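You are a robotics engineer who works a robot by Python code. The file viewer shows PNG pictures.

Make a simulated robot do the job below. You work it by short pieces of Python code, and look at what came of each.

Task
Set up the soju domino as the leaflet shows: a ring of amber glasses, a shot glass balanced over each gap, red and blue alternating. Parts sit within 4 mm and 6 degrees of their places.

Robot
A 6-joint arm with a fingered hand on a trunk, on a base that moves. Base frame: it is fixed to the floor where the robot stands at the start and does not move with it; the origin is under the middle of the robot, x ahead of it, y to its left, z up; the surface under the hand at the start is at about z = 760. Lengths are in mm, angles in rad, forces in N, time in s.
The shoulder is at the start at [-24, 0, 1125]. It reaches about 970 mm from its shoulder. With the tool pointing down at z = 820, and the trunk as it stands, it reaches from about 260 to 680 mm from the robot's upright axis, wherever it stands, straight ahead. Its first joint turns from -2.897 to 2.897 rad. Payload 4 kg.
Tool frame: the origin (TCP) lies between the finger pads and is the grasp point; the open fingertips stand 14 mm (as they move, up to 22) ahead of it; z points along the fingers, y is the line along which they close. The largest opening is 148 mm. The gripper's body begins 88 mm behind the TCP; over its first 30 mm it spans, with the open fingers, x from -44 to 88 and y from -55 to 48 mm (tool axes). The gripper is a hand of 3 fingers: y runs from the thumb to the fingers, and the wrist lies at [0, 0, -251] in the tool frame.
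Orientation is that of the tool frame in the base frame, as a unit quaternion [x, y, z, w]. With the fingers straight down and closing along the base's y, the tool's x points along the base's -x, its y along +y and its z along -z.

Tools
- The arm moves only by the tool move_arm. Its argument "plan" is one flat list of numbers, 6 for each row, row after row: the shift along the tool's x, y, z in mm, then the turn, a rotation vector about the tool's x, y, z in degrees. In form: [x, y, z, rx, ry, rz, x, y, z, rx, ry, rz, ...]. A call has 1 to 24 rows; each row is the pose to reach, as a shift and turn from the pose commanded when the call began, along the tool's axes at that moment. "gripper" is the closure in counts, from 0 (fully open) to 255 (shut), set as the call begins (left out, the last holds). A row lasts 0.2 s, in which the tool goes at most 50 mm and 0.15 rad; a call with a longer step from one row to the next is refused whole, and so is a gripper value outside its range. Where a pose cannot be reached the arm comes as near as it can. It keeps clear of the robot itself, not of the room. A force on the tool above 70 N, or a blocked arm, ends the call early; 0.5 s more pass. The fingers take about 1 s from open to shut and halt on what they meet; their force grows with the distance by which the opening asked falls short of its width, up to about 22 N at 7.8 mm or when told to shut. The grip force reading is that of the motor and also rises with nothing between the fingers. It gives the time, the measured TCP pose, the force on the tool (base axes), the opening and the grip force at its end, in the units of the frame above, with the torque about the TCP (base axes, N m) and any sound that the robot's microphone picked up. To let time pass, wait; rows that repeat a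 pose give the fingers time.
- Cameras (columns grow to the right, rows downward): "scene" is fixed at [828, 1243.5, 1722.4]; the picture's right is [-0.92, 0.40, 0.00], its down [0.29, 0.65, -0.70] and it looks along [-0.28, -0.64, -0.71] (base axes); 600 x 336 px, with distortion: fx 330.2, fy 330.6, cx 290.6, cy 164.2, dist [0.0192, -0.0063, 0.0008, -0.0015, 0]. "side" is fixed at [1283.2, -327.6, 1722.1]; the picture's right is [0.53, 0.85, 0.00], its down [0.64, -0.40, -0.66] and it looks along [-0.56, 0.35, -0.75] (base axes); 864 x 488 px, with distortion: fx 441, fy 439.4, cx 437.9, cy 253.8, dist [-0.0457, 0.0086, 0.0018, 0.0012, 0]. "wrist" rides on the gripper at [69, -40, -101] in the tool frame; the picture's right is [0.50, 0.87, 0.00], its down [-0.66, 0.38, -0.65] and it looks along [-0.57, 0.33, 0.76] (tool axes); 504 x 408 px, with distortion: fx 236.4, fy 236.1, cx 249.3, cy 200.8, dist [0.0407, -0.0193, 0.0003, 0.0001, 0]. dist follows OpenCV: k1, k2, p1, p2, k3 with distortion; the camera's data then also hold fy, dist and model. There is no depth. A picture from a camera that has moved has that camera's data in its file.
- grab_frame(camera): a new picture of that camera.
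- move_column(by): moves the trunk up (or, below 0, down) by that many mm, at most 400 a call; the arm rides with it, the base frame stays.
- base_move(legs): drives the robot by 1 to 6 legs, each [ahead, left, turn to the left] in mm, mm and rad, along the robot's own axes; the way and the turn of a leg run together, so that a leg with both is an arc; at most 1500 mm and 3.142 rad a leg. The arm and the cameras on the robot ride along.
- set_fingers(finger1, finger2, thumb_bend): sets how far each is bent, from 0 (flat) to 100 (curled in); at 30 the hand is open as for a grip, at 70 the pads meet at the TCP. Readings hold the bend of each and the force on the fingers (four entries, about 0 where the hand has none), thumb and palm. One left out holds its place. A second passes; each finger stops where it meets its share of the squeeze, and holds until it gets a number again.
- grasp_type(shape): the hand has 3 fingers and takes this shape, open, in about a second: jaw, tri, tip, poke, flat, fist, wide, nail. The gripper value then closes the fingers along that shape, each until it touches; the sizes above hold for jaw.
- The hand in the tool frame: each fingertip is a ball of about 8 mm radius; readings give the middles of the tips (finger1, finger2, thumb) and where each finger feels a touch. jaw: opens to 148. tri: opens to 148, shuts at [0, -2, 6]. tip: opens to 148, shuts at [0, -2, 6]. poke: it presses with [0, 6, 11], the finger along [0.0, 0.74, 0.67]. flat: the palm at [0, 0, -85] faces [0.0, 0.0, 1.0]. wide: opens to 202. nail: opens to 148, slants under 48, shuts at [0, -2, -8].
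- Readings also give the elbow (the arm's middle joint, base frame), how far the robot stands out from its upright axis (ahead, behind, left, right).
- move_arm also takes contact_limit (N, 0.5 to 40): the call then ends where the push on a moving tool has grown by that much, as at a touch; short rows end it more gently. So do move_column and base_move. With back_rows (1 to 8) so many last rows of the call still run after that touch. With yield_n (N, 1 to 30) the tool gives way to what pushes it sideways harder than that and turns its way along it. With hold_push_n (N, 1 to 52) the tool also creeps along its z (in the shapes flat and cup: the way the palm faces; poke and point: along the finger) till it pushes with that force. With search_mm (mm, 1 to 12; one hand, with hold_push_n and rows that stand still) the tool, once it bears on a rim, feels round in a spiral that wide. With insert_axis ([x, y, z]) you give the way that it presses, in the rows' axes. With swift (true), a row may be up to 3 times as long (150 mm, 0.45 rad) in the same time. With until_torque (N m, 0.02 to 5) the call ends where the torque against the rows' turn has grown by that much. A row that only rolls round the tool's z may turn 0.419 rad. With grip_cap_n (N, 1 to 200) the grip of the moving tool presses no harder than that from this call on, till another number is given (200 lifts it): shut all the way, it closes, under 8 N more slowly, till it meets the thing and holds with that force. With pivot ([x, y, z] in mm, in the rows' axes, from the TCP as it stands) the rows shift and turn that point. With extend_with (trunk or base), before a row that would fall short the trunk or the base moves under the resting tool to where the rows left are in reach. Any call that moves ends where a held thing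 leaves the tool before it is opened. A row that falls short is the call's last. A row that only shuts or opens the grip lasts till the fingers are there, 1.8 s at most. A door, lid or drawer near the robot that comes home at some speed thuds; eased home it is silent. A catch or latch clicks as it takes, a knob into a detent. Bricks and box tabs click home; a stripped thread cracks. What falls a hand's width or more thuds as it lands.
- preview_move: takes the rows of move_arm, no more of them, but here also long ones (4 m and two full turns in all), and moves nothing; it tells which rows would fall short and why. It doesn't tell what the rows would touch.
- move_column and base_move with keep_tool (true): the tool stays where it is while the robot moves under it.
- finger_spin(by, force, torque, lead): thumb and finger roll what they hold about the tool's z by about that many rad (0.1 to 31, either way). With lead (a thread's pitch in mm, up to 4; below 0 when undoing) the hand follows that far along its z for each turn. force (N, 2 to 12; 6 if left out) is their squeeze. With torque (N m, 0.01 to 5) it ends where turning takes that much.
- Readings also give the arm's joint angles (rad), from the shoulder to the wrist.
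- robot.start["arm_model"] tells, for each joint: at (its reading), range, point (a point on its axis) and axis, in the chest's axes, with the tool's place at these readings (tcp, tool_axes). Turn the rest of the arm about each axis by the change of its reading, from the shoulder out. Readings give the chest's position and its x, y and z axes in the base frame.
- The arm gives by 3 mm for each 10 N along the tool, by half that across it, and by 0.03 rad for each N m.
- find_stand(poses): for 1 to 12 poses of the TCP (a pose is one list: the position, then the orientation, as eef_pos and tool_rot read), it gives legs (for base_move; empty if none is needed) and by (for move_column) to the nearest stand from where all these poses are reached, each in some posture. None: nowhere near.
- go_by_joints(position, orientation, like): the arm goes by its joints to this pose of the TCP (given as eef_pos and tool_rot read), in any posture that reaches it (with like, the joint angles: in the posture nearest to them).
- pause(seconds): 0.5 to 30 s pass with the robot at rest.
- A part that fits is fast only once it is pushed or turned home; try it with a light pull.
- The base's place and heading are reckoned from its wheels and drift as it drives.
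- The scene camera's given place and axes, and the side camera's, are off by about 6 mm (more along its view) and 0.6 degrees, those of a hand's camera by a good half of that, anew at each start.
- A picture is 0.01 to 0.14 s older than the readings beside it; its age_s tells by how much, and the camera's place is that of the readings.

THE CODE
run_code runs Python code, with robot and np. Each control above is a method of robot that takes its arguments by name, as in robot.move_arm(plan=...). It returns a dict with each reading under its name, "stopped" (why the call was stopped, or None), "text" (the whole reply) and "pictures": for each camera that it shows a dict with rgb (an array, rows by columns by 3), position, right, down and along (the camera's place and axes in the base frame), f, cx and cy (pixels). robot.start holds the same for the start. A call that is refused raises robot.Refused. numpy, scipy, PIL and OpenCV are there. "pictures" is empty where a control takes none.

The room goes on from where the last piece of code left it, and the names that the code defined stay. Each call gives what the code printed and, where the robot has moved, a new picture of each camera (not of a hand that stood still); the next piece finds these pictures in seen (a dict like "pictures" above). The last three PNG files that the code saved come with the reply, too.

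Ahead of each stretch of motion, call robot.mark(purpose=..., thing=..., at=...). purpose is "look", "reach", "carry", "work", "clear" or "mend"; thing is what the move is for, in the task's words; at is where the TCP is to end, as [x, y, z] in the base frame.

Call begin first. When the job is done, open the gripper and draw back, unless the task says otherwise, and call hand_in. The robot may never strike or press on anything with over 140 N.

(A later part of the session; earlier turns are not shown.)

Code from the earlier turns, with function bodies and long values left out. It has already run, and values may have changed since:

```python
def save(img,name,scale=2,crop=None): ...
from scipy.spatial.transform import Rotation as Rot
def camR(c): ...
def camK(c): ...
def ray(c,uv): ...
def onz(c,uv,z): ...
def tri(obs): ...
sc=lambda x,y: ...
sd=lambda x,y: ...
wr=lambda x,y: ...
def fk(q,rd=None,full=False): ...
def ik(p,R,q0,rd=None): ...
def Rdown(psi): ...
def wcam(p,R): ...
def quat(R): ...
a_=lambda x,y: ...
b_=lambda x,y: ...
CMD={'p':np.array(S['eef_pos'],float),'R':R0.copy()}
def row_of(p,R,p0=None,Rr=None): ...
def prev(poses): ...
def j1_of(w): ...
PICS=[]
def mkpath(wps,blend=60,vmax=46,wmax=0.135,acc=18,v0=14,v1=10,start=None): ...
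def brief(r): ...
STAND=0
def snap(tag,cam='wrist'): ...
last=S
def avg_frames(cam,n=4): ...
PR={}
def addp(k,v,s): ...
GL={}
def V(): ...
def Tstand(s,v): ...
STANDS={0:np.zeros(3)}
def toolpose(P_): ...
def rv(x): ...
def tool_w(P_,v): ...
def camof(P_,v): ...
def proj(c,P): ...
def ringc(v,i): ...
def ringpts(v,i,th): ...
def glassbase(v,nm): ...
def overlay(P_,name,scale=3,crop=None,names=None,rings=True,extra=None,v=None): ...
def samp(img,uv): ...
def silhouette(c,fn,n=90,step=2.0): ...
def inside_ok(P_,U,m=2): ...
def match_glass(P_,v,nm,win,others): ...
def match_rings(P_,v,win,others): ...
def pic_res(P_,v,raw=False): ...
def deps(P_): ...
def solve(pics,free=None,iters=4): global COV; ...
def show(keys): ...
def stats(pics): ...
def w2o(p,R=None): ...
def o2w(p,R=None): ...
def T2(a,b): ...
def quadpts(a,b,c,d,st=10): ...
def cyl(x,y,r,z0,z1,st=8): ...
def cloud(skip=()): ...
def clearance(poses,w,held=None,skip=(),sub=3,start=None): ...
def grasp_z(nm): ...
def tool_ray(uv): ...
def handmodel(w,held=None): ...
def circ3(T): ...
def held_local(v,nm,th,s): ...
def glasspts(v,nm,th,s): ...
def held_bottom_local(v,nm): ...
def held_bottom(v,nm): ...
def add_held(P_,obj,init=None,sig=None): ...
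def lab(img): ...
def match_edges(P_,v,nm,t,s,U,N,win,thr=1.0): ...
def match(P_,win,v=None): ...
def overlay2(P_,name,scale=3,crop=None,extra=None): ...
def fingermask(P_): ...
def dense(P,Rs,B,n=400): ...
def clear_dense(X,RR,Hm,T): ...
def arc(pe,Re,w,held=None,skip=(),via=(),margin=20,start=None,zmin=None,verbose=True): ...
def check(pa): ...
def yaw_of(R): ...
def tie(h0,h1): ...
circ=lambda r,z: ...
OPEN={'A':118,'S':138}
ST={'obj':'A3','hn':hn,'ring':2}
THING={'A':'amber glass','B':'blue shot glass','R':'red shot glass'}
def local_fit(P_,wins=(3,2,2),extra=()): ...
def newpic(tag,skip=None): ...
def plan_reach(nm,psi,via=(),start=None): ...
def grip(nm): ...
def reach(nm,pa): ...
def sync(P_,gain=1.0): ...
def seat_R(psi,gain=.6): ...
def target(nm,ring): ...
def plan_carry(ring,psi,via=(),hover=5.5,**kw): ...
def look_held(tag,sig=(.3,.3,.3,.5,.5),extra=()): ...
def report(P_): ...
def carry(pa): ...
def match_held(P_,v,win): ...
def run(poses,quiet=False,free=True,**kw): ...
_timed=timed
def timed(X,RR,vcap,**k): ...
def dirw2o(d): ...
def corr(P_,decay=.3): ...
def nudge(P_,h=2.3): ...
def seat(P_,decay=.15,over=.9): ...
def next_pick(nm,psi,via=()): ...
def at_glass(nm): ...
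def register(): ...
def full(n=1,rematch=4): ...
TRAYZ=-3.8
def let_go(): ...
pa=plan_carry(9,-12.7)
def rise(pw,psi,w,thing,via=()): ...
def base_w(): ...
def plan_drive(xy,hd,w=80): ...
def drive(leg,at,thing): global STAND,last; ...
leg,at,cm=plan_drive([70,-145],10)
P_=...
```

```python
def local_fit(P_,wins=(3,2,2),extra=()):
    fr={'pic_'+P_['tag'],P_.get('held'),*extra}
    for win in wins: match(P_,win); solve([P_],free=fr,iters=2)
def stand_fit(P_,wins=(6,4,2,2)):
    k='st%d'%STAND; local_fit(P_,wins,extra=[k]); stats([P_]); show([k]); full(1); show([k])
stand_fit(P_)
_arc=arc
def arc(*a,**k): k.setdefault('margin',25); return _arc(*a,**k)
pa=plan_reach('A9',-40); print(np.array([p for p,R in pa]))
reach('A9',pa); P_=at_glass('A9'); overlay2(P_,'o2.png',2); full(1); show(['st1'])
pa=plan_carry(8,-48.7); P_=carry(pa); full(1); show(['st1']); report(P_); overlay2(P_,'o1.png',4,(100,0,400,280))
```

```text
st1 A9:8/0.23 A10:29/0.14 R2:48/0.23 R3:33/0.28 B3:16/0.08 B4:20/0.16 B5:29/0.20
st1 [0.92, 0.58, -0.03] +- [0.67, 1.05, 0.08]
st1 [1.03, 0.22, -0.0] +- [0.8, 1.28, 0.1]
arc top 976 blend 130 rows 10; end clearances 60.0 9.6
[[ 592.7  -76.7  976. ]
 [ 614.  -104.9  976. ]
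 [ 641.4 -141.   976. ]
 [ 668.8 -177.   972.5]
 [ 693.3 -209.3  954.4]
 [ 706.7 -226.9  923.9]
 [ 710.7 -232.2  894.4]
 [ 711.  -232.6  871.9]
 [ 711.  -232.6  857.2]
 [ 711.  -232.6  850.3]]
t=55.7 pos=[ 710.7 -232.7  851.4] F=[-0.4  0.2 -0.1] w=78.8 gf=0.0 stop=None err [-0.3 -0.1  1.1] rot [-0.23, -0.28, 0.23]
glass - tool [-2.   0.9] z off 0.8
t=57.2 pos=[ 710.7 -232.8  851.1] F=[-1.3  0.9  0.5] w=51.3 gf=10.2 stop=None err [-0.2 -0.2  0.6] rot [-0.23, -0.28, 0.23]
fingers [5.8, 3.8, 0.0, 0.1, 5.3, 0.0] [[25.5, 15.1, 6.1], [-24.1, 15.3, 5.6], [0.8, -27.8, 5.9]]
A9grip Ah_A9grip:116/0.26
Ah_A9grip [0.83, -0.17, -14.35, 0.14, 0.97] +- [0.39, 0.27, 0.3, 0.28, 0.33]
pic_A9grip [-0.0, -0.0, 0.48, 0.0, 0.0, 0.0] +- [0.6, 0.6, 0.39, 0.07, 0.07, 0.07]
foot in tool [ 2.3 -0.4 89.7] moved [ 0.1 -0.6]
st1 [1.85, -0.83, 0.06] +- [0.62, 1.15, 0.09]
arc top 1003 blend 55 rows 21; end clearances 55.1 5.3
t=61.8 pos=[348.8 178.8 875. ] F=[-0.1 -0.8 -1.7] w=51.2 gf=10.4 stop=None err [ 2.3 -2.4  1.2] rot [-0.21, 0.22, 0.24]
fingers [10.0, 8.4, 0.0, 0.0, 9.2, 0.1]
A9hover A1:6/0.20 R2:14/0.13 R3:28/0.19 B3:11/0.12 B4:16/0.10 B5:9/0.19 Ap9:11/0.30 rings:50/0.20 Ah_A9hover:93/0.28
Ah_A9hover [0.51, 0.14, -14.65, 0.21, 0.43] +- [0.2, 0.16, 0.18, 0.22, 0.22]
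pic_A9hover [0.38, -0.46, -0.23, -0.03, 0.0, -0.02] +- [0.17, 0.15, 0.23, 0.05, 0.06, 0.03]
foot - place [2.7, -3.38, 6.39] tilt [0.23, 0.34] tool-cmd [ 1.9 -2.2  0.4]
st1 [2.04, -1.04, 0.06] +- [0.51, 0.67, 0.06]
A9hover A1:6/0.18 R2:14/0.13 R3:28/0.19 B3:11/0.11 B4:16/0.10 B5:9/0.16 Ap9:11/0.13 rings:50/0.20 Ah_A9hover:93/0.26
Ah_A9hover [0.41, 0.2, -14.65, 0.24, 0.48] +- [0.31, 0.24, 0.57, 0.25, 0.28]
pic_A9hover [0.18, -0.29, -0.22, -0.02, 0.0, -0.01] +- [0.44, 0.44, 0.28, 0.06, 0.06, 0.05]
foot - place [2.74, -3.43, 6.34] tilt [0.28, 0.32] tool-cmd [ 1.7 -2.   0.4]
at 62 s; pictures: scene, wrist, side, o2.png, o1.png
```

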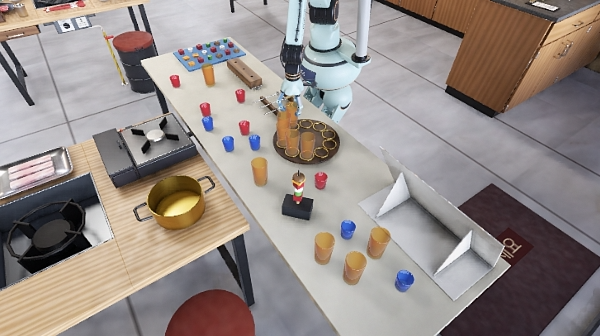

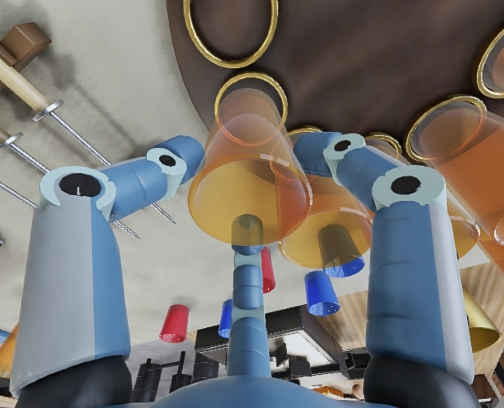

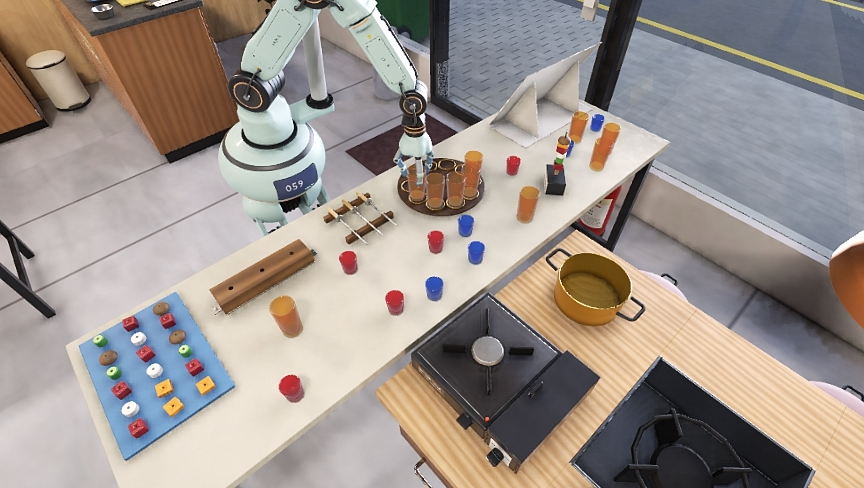

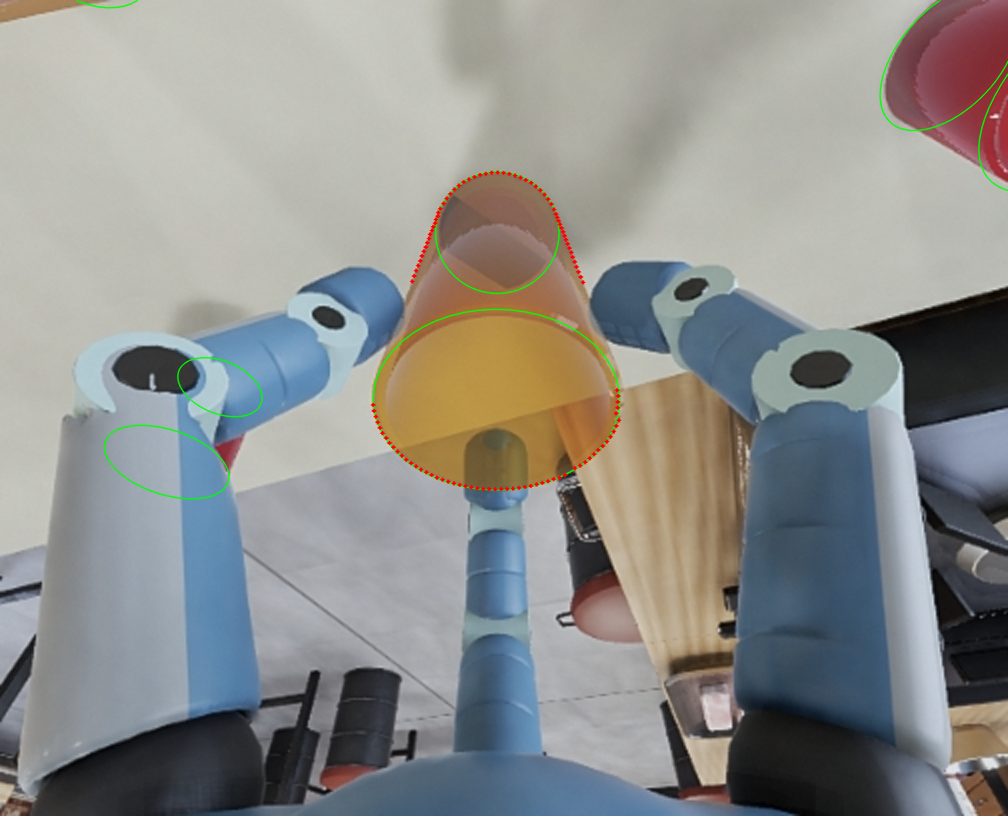

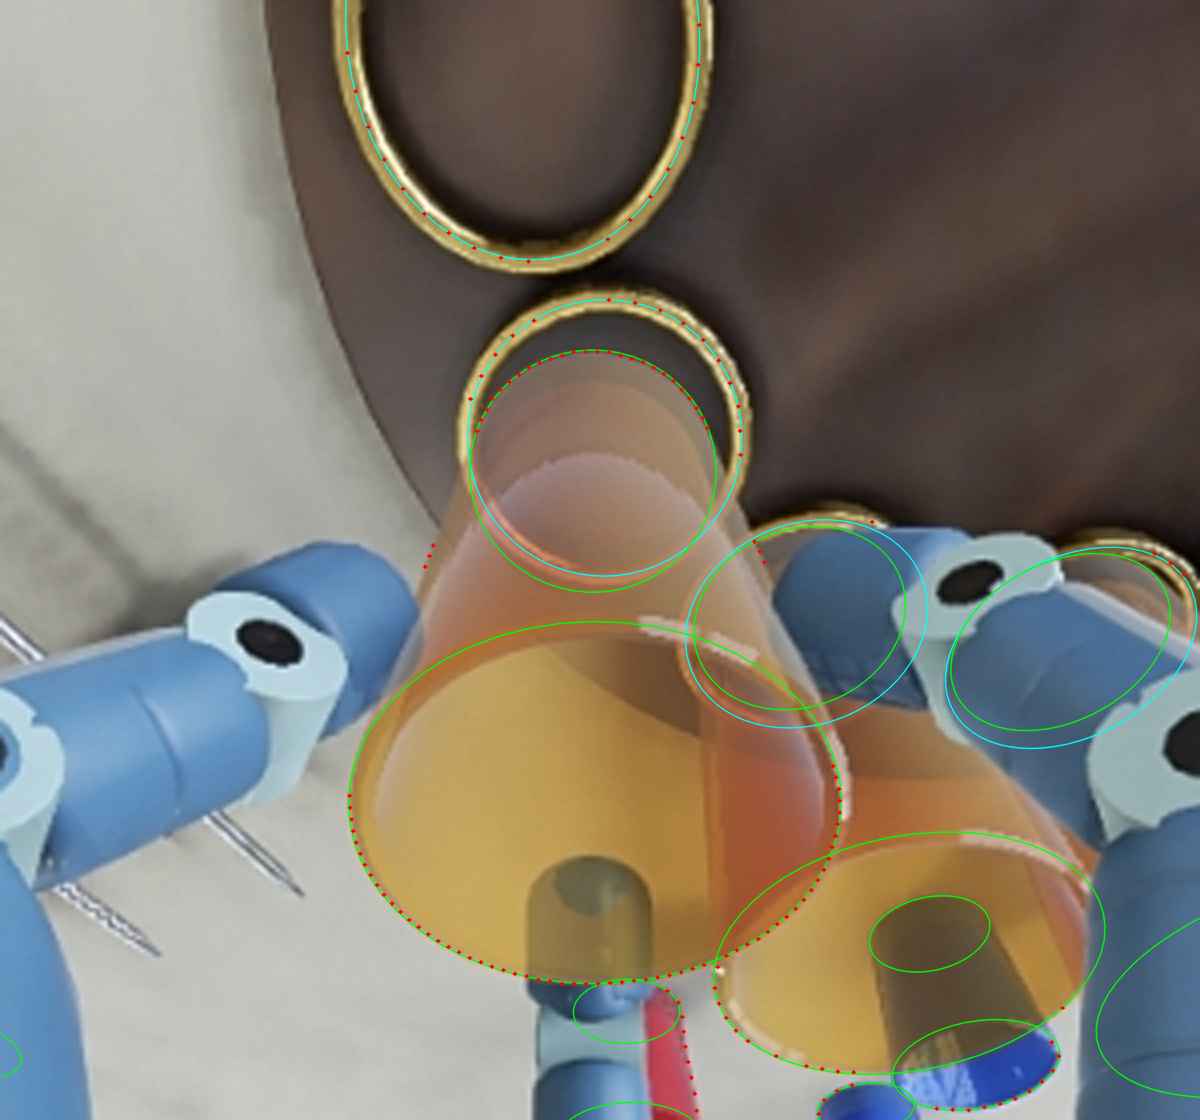

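```python
P_=nudge(P_)
if np.linalg.norm(ST['off'][:2])<1.6: P_=seat(P_,decay=.25,over=1.1)
overlay2(P_,'o1.png',6,(170,40,330,180))
```

```text
t=62.4 pos=[346.9 182.8 871.8] F=[ 0.1 -0.2 -1.3] w=51.2 gf=10.0 stop=None err [ 2.3 -0.9  1.7] rot [-0.11, 0.18, 0.24]
A9low5 A1:6/0.25 A10:5/0.13 R2:13/0.24 R3:28/0.13 B3:11/0.20 B4:13/0.08 B5:8/0.09 Ap9:13/0.22 rings:44/0.20 Ah_A9low5:94/0.20
Ah_A9low5 [0.35, 0.23, -14.66, 0.32, 0.42] +- [0.2, 0.16, 0.18, 0.23, 0.22]
pic_A9low5 [-0.4, 0.26, -0.3, 0.01, 0.02, 0.04] +- [0.17, 0.14, 0.22, 0.05, 0.06, 0.03]
foot - place [0.98, 0.84, 2.88] tilt [0.23, 0.37] tool-cmd [ 2.1 -0.5  0.9]
t=64.2 pos=[346.  182.7 863.9] F=[ 0.8  0.  -1.9] w=51.1 gf=9.8 stop=stopped in row 5: the force on the tool c err [ 1.9 -0.1  0. ] rot [-0.11, 0.18, 0.24]
A9down6 R2:14/0.10 R3:28/0.19 B3:8/0.15 B4:12/0.13 B5:7/0.10 Ap9:10/0.13 rings:40/0.20 Ah_A9down6:90/0.21
Ah_A9down6 [0.38, 0.45, -14.49, -0.07, -0.35] +- [0.29, 0.2, 0.25, 0.27, 0.27]
pic_A9down6 [-0.47, -0.54, -0.68, -0.01, 0.03, -0.04] +- [0.19, 0.14, 0.23, 0.05, 0.06, 0.03]
foot - place [0.58, -0.6, -4.5] tilt [-0.5, 0.72] tool-cmd [ 0.9 -0.6 -0.2]
at 64 s; pictures: scene, wrist, side, o1.png
```

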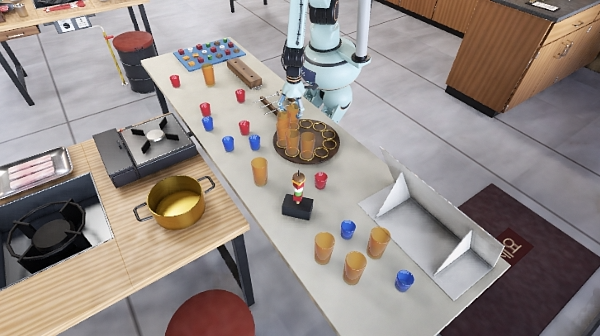

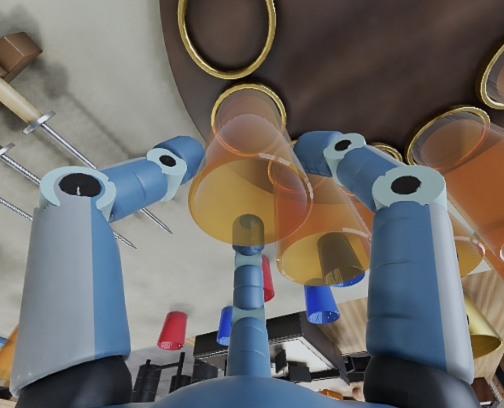

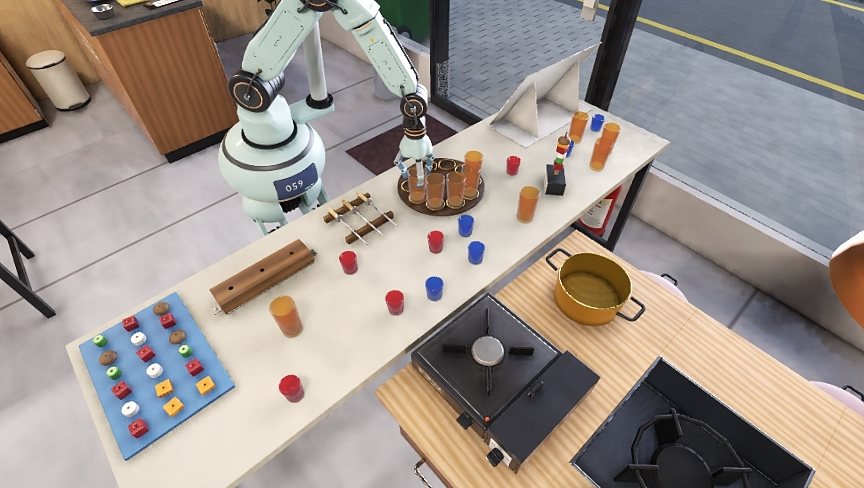

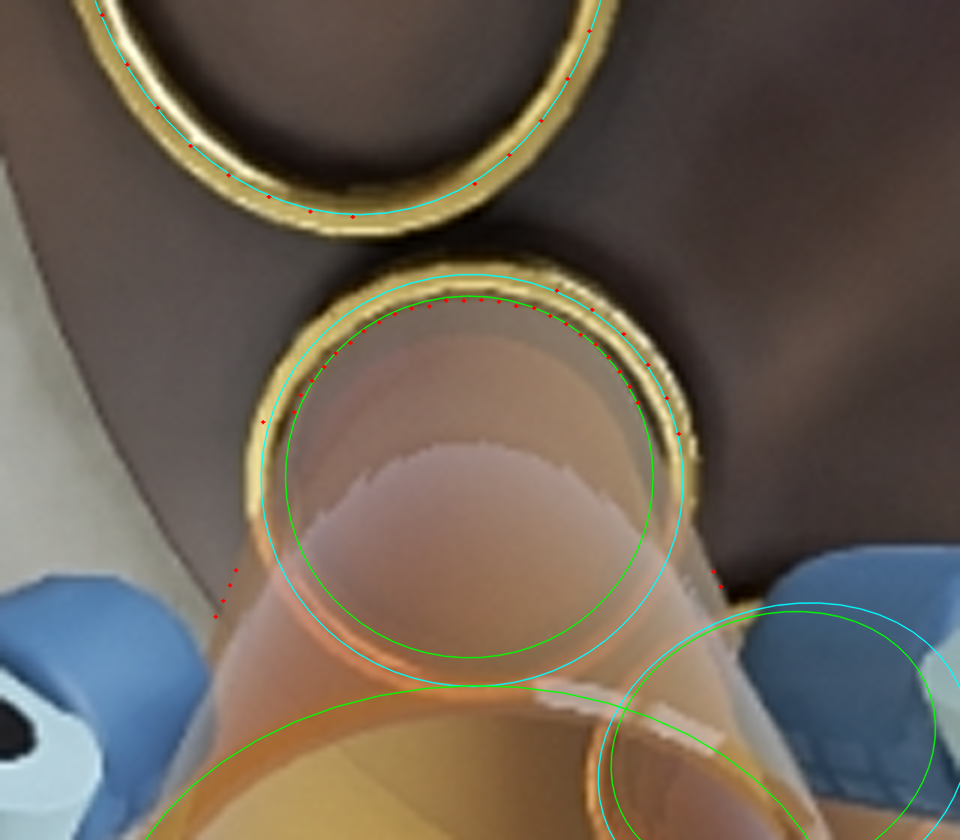

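```python
def can(pw,psi,frm=None):
    p,R=w2o(pw,Rdown(psi)); L=[(np.r_[CMD['p'][:2],990],CMD['R'])]+([w2o(np.r_[frm,990],Rdown(psi))] if frm is not None else [])+[(np.r_[p[:2],990],R),(p,R)]
    return prev(L)['text'].split('\n')[0][:150]
t=can(np.r_[ringc(V(),7)[:2],862],-84.7); print(t)
CMD['p'][:2]+=[.6,-.4]
if t.startswith('every'):
    P_=next_pick('A10',-65); overlay2(P_,'o2.png',2); full(1)
    pa=plan_carry(7,-84.7); P_=carry(pa); full(1); report(P_); overlay2(P_,'o1.png',4,(100,0,400,280))
```

```text
every row is in reach
arc top 943 blend 130 rows 18; end clearances 8.6 9.5
t=65.3 pos=[346.  182.8 863.9] F=[-1.1 -0.9  0.1] w=79.1 gf=0.0 stop=None err [1.3 0.4 0. ] rot [-0.11, 0.18, 0.24]
t=69.4 pos=[ 594.5 -327.6  851.5] F=[-0.4  0.   0.1] w=79.1 gf=0.0 stop=None err [-0.2  1.7  1.1] rot [-0.32, -0.07, -0.03]
glass - tool [ 0.4 -0.8] z off -0.2
t=70.9 pos=[ 593.  -327.6  849.7] F=[-0.2 -0.3 -0.5] w=52.1 gf=10.3 stop=None err [-1.7  1.5 -0.9] rot [-0.32, -0.07, -0.03]
fingers [5.1, 4.8, 0.0, 0.0, 5.4, 0.0] [[24.4, 14.9, 5.6], [-26.0, 14.8, 4.8], [0.0, -28.2, 5.4]]
A10grip R5:38/0.21 Ah_A10grip:118/0.08
Ah_A10grip [-0.55, -0.2, -16.57, -0.17, -0.25] +- [0.36, 0.23, 0.27, 0.25, 0.32]
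pic_A10grip [0.43, -0.12, -0.05, -0.01, -0.03, 0.0] +- [0.49, 0.34, 0.32, 0.07, 0.06, 0.07]
foot in tool [-0.9  0.  87.5] moved [-0.2 -0.2]
arc top 1004 blend 55 rows 22; end clearances 60.0 4.7
t=75.8 pos=[281.  188.1 870.4] F=[-0.1  0.4 -2.1] w=52.3 gf=10.3 stop=None err [-1.  -2.5 -1.4] rot [-0.31, -0.12, 0.13]
fingers [8.8, 8.6, 0.0, 0.0, 8.6, 0.0]
A10hover R3:27/0.20 B4:6/0.05 Ap8:24/0.40 rings:47/0.20 Ah_A10hover:90/0.32
Ah_A10hover [-0.34, 0.23, -16.86, -0.37, 0.01] +- [0.21, 0.16, 0.18, 0.23, 0.23]
pic_A10hover [0.27, 0.6, 0.23, 0.0, 0.05, 0.0] +- [0.17, 0.17, 0.21, 0.06, 0.06, 0.04]
foot - place [0.11, -1.4, 4.66] tilt [-0.29, 0.04] tool-cmd [-0.5 -1.4 -0.8]
A10hover R3:27/0.22 B4:6/0.05 Ap8:25/0.12 rings:47/0.20 Ah_A10hover:90/0.28
Ah_A10hover [-0.32, 0.23, -16.86, -0.34, 0.02] +- [0.32, 0.22, 0.53, 0.25, 0.29]
pic_A10hover [0.17, 0.41, -0.09, 0.01, 0.03, 0.0] +- [0.32, 0.32, 0.32, 0.06, 0.06, 0.04]
foot - place [0.07, -1.41, 4.36] tilt [-0.27, 0.03] tool-cmd [-0.6 -1.6 -1.1]
at 76 s; pictures: scene, wrist, side, o2.png, o1.png
```

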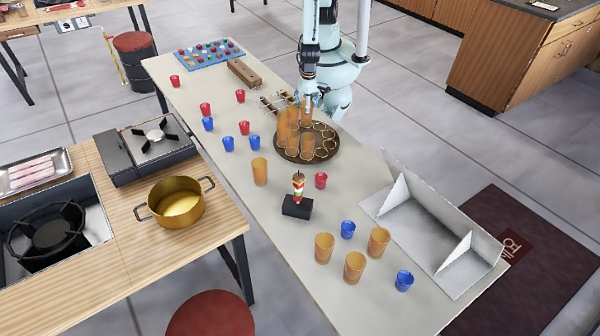

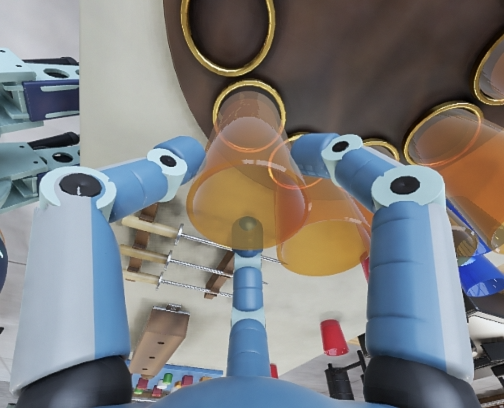

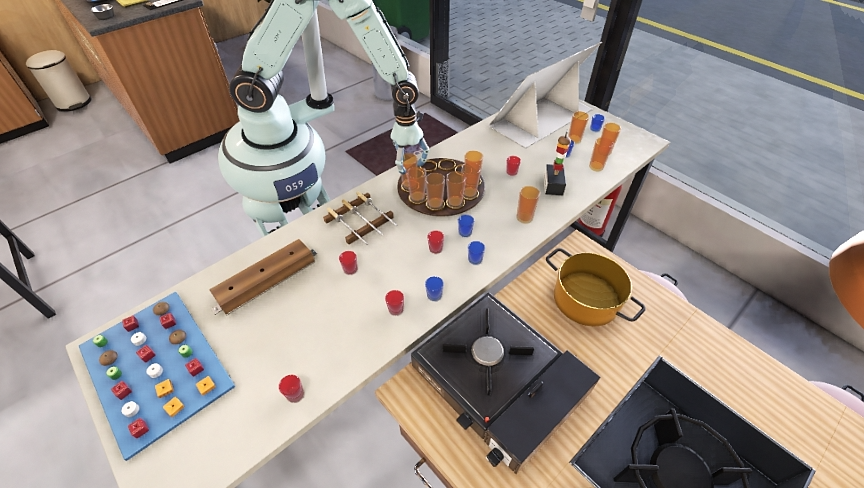

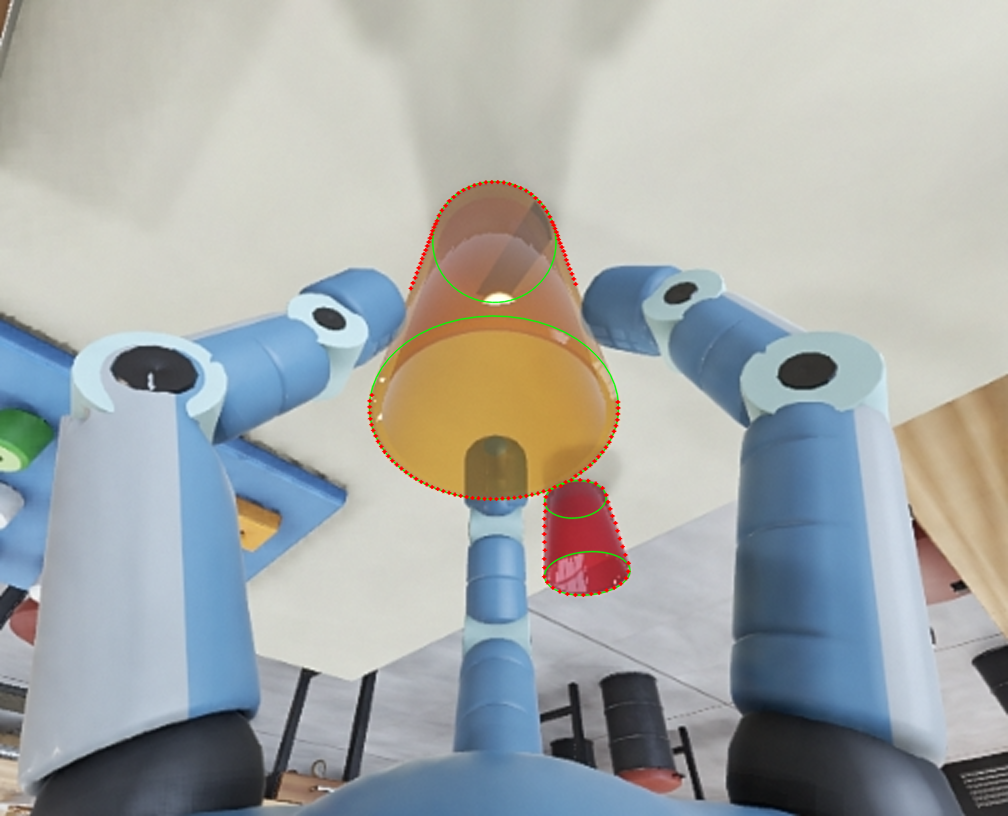

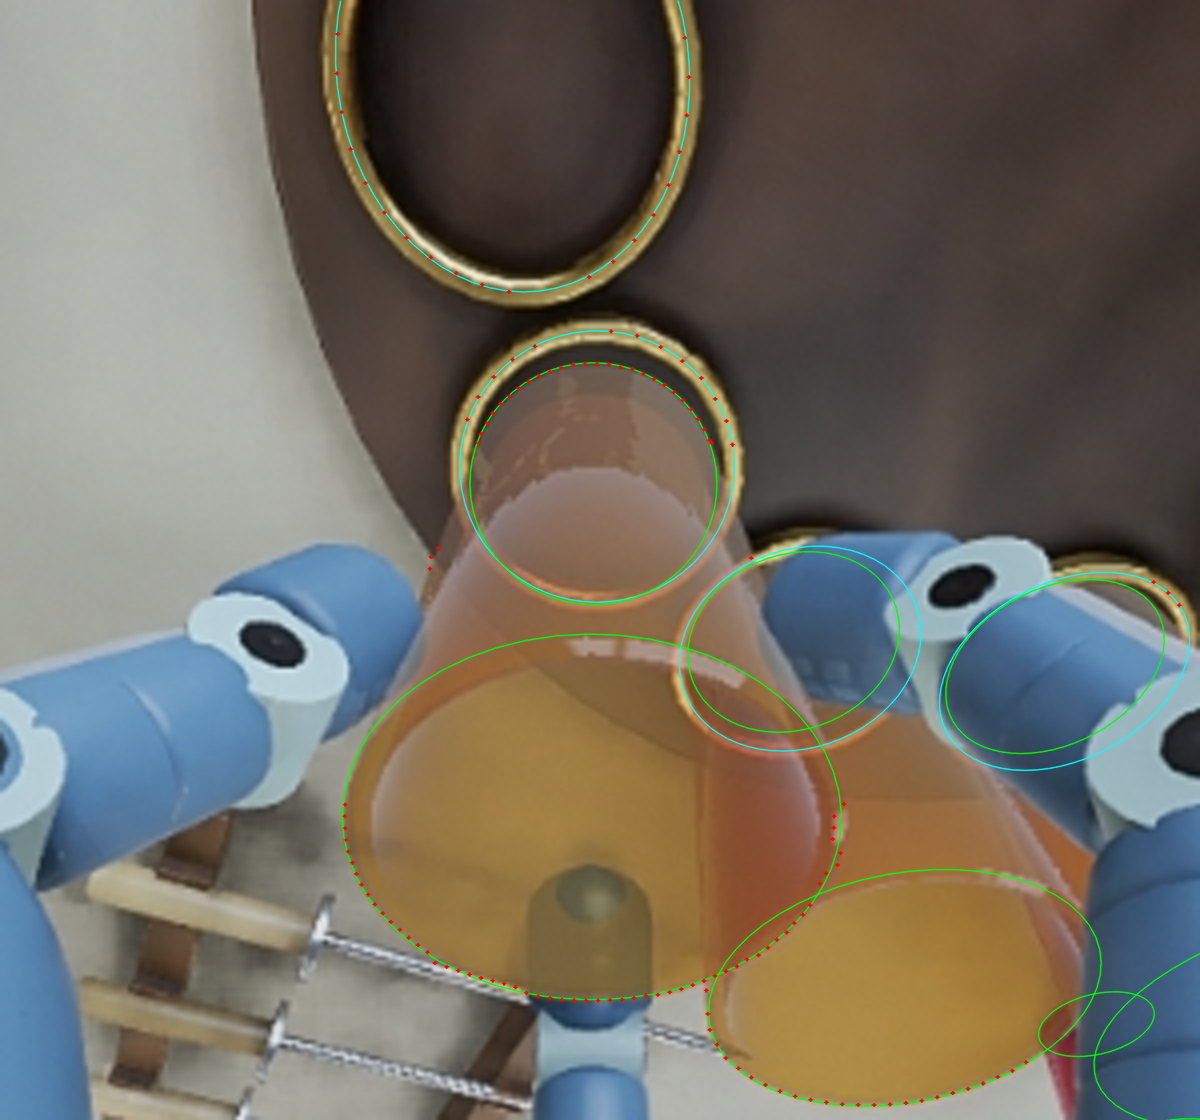

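```python
P_=seat(P_,decay=.4,over=.9); overlay2(P_,'o1.png',6,(170,40,330,180))
Q=[q for q in PICS if q['tag']=='A10hover'][0]; c=camof(Q,V())
E=onz(c,[(80,30),(80,100),(81,170)],V()['tz'][0]); print('table edge',E)
eu=np.array([.9848,.1736]); ev=np.array([-.1736,.9848]); print(E[:,:2]@eu,E[:,:2]@ev,'base',base_w(),base_w()[0]@eu,base_w()[0]@ev)
cs=camof(PICS[4],V()); E2=np.array([onz(cs,sd(*u),762)[0] for u in [(0,660),(350,470),(700,287)]]); print(E2[:,:2]@eu,E2[:,:2]@ev)
E3=onz(camof(PICS[2],V()),[wr(305,290),wr(500,125),wr(655,0)],762); print(E3[:,:2]@eu,E3[:,:2]@ev)
E4=onz(camof(PICS[3],V()),[sc(1143,737),sc(1000,880)],762); print(E4[:,:2]@eu,E4[:,:2]@ev)
save(Q['c']['rgb'],'z.png',4,(0,0,200,400))
```

```text
t=77.0 pos=[282.  191.5 862. ] F=[ 0.4 -0.8  0.2] w=52.3 gf=9.7 stop=None err [ 0.5  0.4 -0.5] rot [-0.31, -0.12, 0.13]
A10down7 R3:28/0.23 Ap8:28/0.14 rings:38/0.20 Ah_A10down7:85/0.21
Ah_A10down7 [-0.27, 0.24, -17.1, -0.35, -0.76] +- [0.3, 0.19, 0.25, 0.26, 0.31]
pic_A10down7 [0.09, -0.61, -0.53, -0.01, 0.04, 0.0] +- [0.16, 0.17, 0.18, 0.06, 0.06, 0.04]
foot - place [0.72, -0.19, -4.31] tilt [-0.35, 0.84] tool-cmd [ 0.3 -0.  -1. ]
table edge [[153.9 166.8 762.6]
 [163.3 115.1 762.6]
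 [177.8  39.9 762.6]]
[180.5 180.8 182.1] [137.6  85.    8.4] base (array([  69.4, -142.3]), np.float64(0.1762124822026652)) 43.66955605366825 -152.17480339756858
[185.4 180.7 180.6] [-408.3   12.7  564.4]
[150.9 158.1 167.1] [682.9 823.8 943.9]
[174.  424.2] [1050.7 1059.2]
at 77 s; pictures: scene, wrist, side, o1.png, z.png
```

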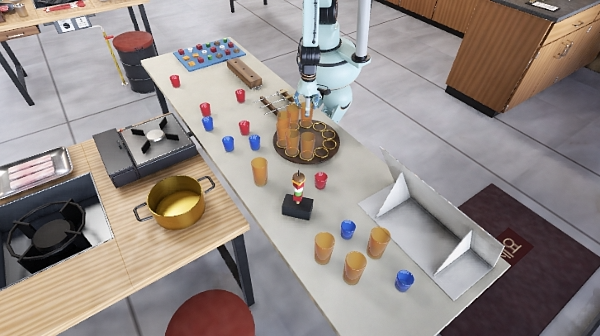

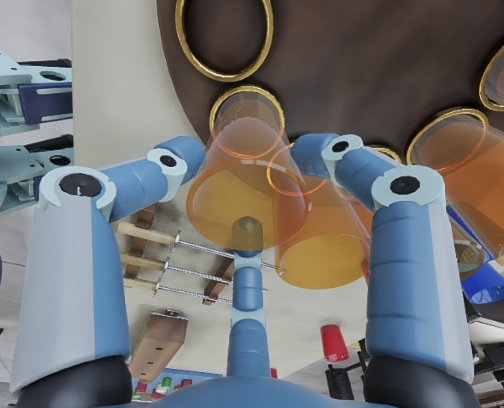

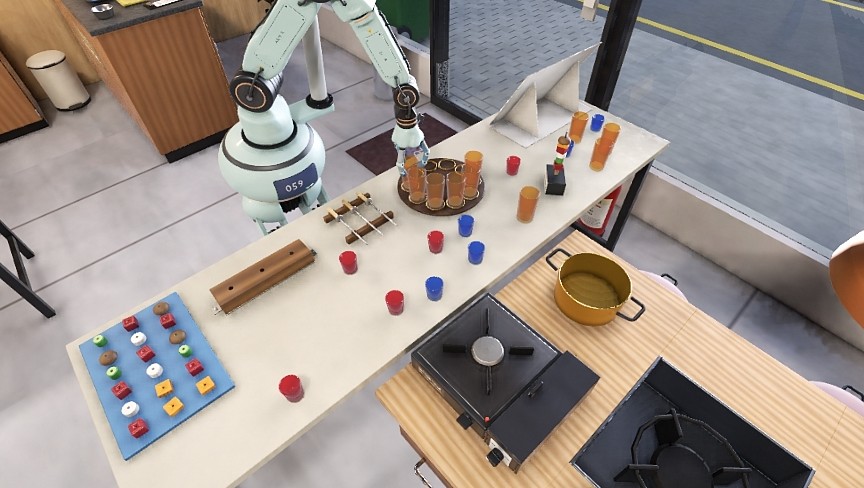

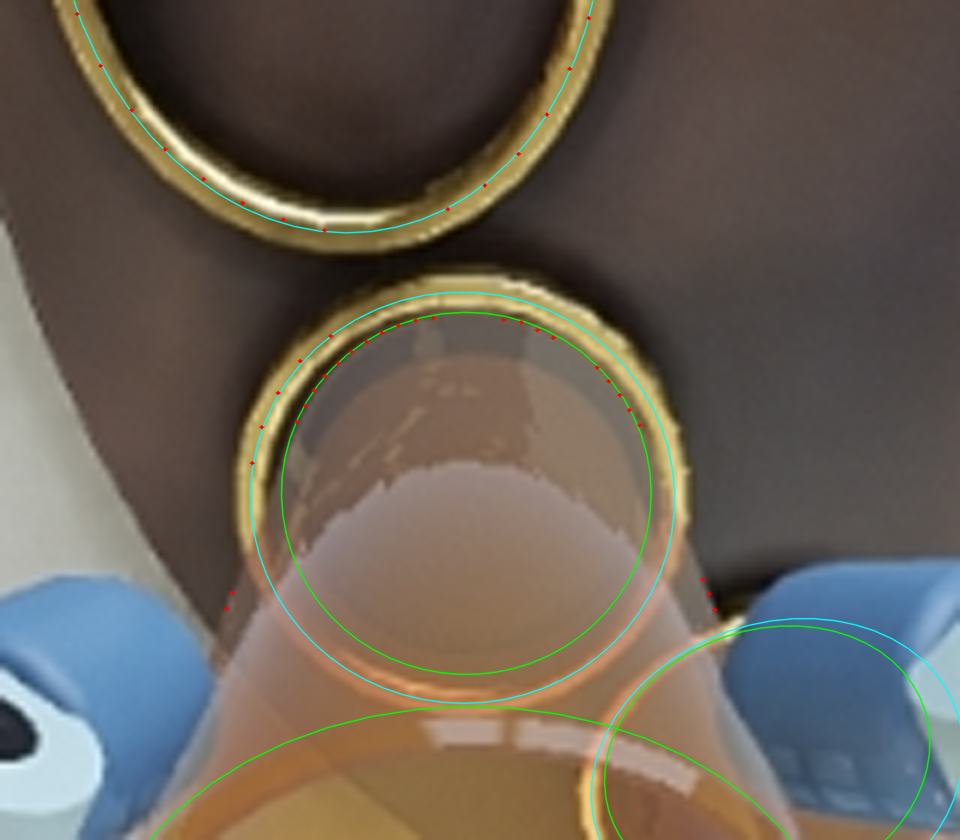

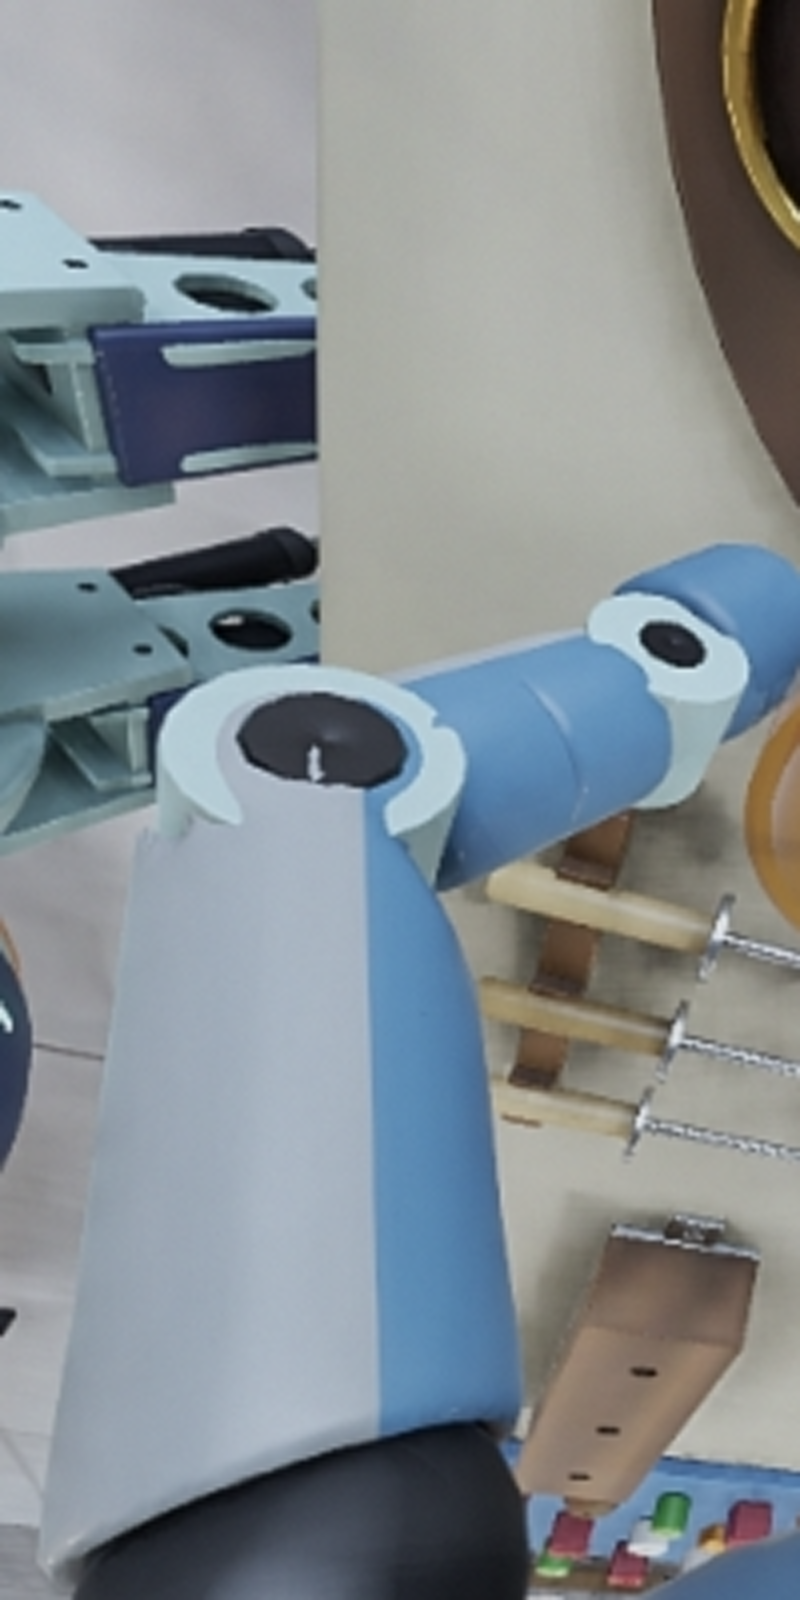

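```python
let_go(); rise([515,165,1040],-25,80,'amber glass')
leg,at,cm=plan_drive(42*eu+490*ev,10)
if cm>40:
    drive(leg,at,'amber glass'); P_=newpic('st2'); fingermask(P_); overlay(P_,'o1.png',3)
```

```text
t=78.2 pos=[282.1 192.1 860.3] F=[0.4 1.6 0.7] w=79.4 gf=0.1 stop=None err [ 0.6  1.  -2.2] rot [-0.31, -0.12, 0.13]
rise clearance [ 8.6  8.2 27.2 52.9 60.  60.  60.  60.  60.  60.  60.  60.  60.  60.  60. ]
t=81.2 pos=[ 512.3  165.3 1038.5] F=[0.  0.3 0.5] w=79.4 gf=0.1 stop=None err [-1.  -0.3 -1.5] rot [-0.31, 0.19, 0.25]
leg [-1.102042156446502, 642.1707019266497, -0.001679557003232246] hand clearance 45.60285122150591 hand ends [ 402.2  796.3 1039.8]
t: 86.9
eef_pos: [413.9, 772.4, 1039.4]
tool_rot: [0.217, 0.976, -0.003, 0.0]
force: [0.6, 0.0, -0.4]
wrist_torque: [0.01, 0.05, 0.01]
gripper_width: 79.4
grasp_force: 0.0
shape: jaw
bend: [48.0, 49.0, 49.0]
finger forces: [0.0, 0.0, 0.0, 0.0, 0.0, 0.0]
fingertips: [[41.0, 23.7, 6.3], [-41.2, 24.1, 6.0], [0.6, -48.2, 5.6]]
joint angles: [-0.433, 0.468, 0.0, 1.463, -0.065, 1.096, -0.503]
elbow: [150.0, 583.6, 1413.9]
trunk travel left (down, up): [-275.0, 42.0]
robot x, y, heading: [-30.1, 464.6, 0.166]
stands out: [569.0, 278.0, 336.0, 260.0]
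chest position: [-85.3, 456.6, 1130.0]
chest axes: [[0.9767, 0.1689, -0.1323], [-0.1705, 0.9854, -0.0007], [0.1302, 0.0233, 0.9912]]
meas - cmd [-4.5  5.1 -0.4] before [-0.9 -0.3 -1.3] [-0.34, 0.08, 0.52]
at 87 s; pictures: scene, wrist, side, o1.png
```

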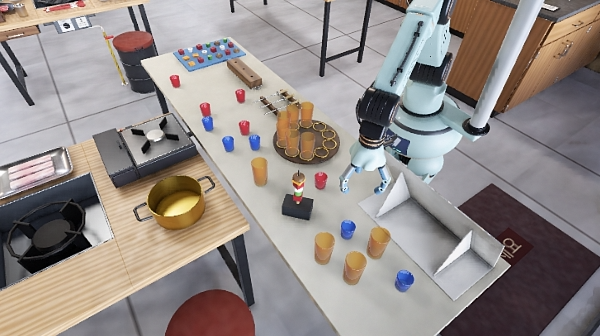

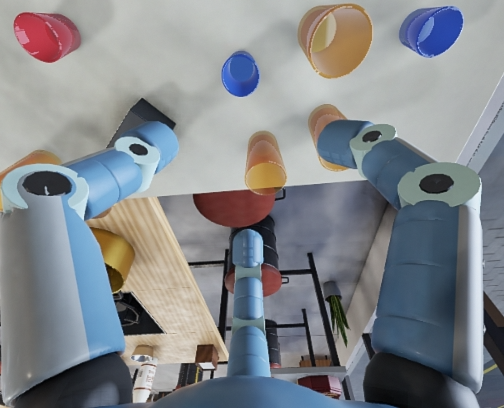

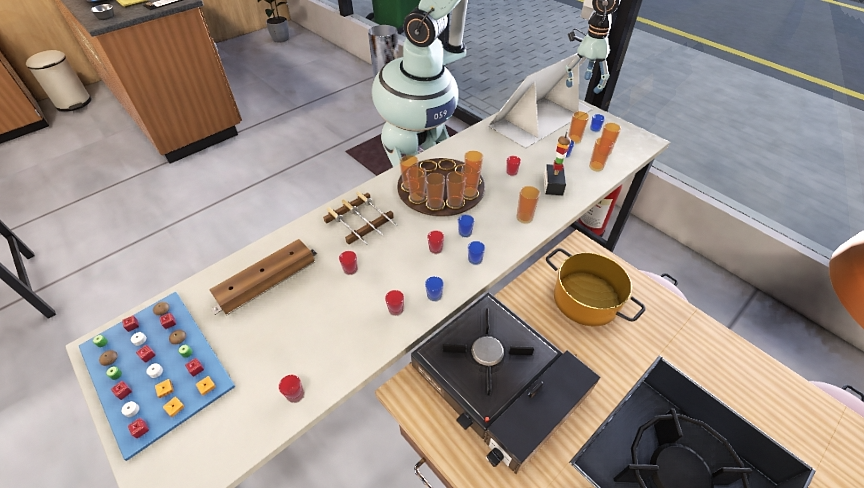

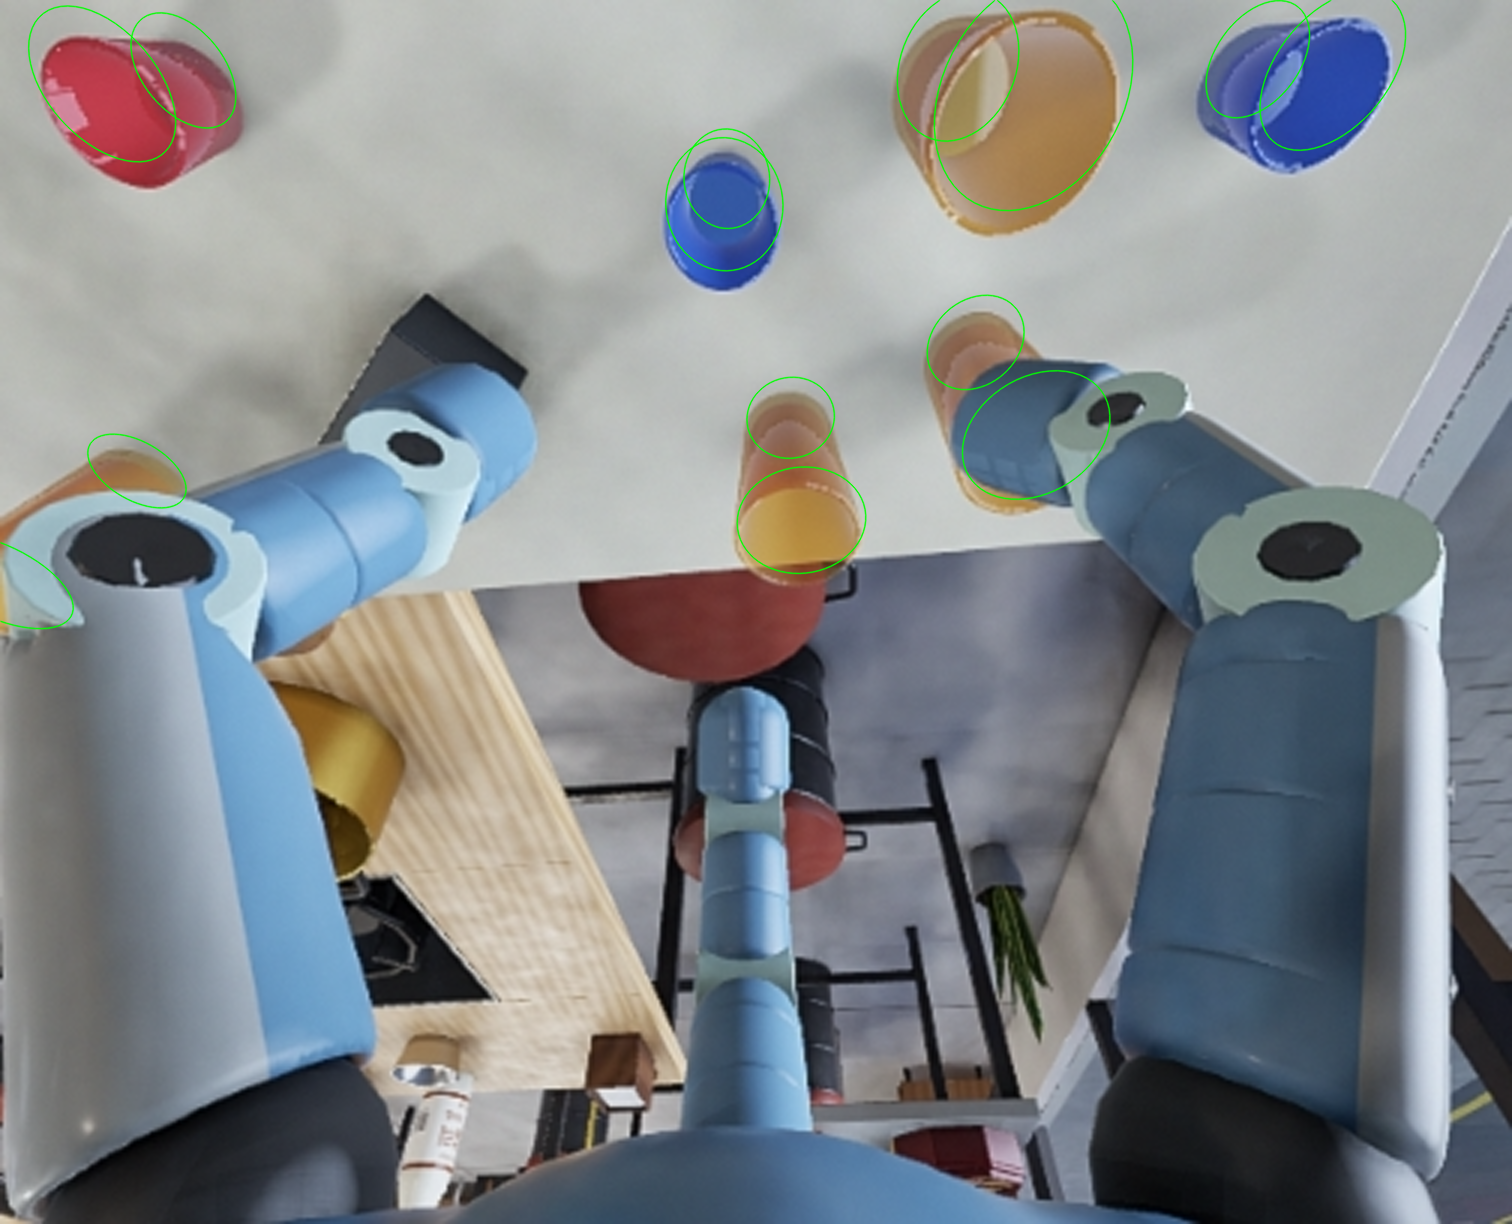

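```python
PR['st2'][0][0]-=11
stand_fit(P_,(8,5,3,2,2)); overlay2(P_,'o1.png',2)
CMD['R']=rv([0,0,.35])@CMD['R']; CMD['p']=np.array(last['eef_pos'])+[.4,.1,.6]
print('base',base_w(),base_w()[0]@eu,base_w()[0]@ev)
v=V()
for nm,ps in [('A6',-15),('A5',-25),('A4',-50),('A1',-90)]: print(nm,can(np.r_[v[nm],851],ps))
for i,ps in [(6,-.7),(5,-36.7),(4,-72.7),(3,-108.7)]: print(i,can(np.r_[ringc(v,i)[:2],862],ps,frm=[390,600]))
pa=plan_reach('A6',-15); print(np.array([p for p,R in pa]))
```

```text
st2 A1:15/0.26 A4:34/0.17 A5:18/0.20 A6:59/0.23 R1:46/0.26 B1:34/0.19 B2:46/0.27
st2 [-7.74, 1.11, -0.09] +- [0.79, 0.93, 0.08]
st2 [-7.69, 0.78, -0.07] +- [0.86, 1.11, 0.09]
base (array([-37.8, 465.4]), np.float64(0.16472846689836398)) 43.577657822905586 464.8690577757434
A6 every row is in reach
A5 every row is in reach
A4 every row is in reach
A1 every row is in reach
6 every row is in reach
5 every row is in reach
4 every row is in reach
3 every row is in reach
arc top 1040 blend 130 rows 9; end clearances 60.0 9.4
[[ 404.4  789.6 1040. ]
 [ 386.6  820.3 1039.3]
 [ 371.8  845.9 1007.5]
 [ 367.   854.1  963.6]
 [ 365.8  856.2  925.4]
 [ 365.7  856.3  894.9]
 [ 365.7  856.3  872.2]
 [ 365.7  856.3  857.4]
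 [ 365.7  856.3  850.5]]
at 87 s; pictures: scene, wrist, side, o1.png
```

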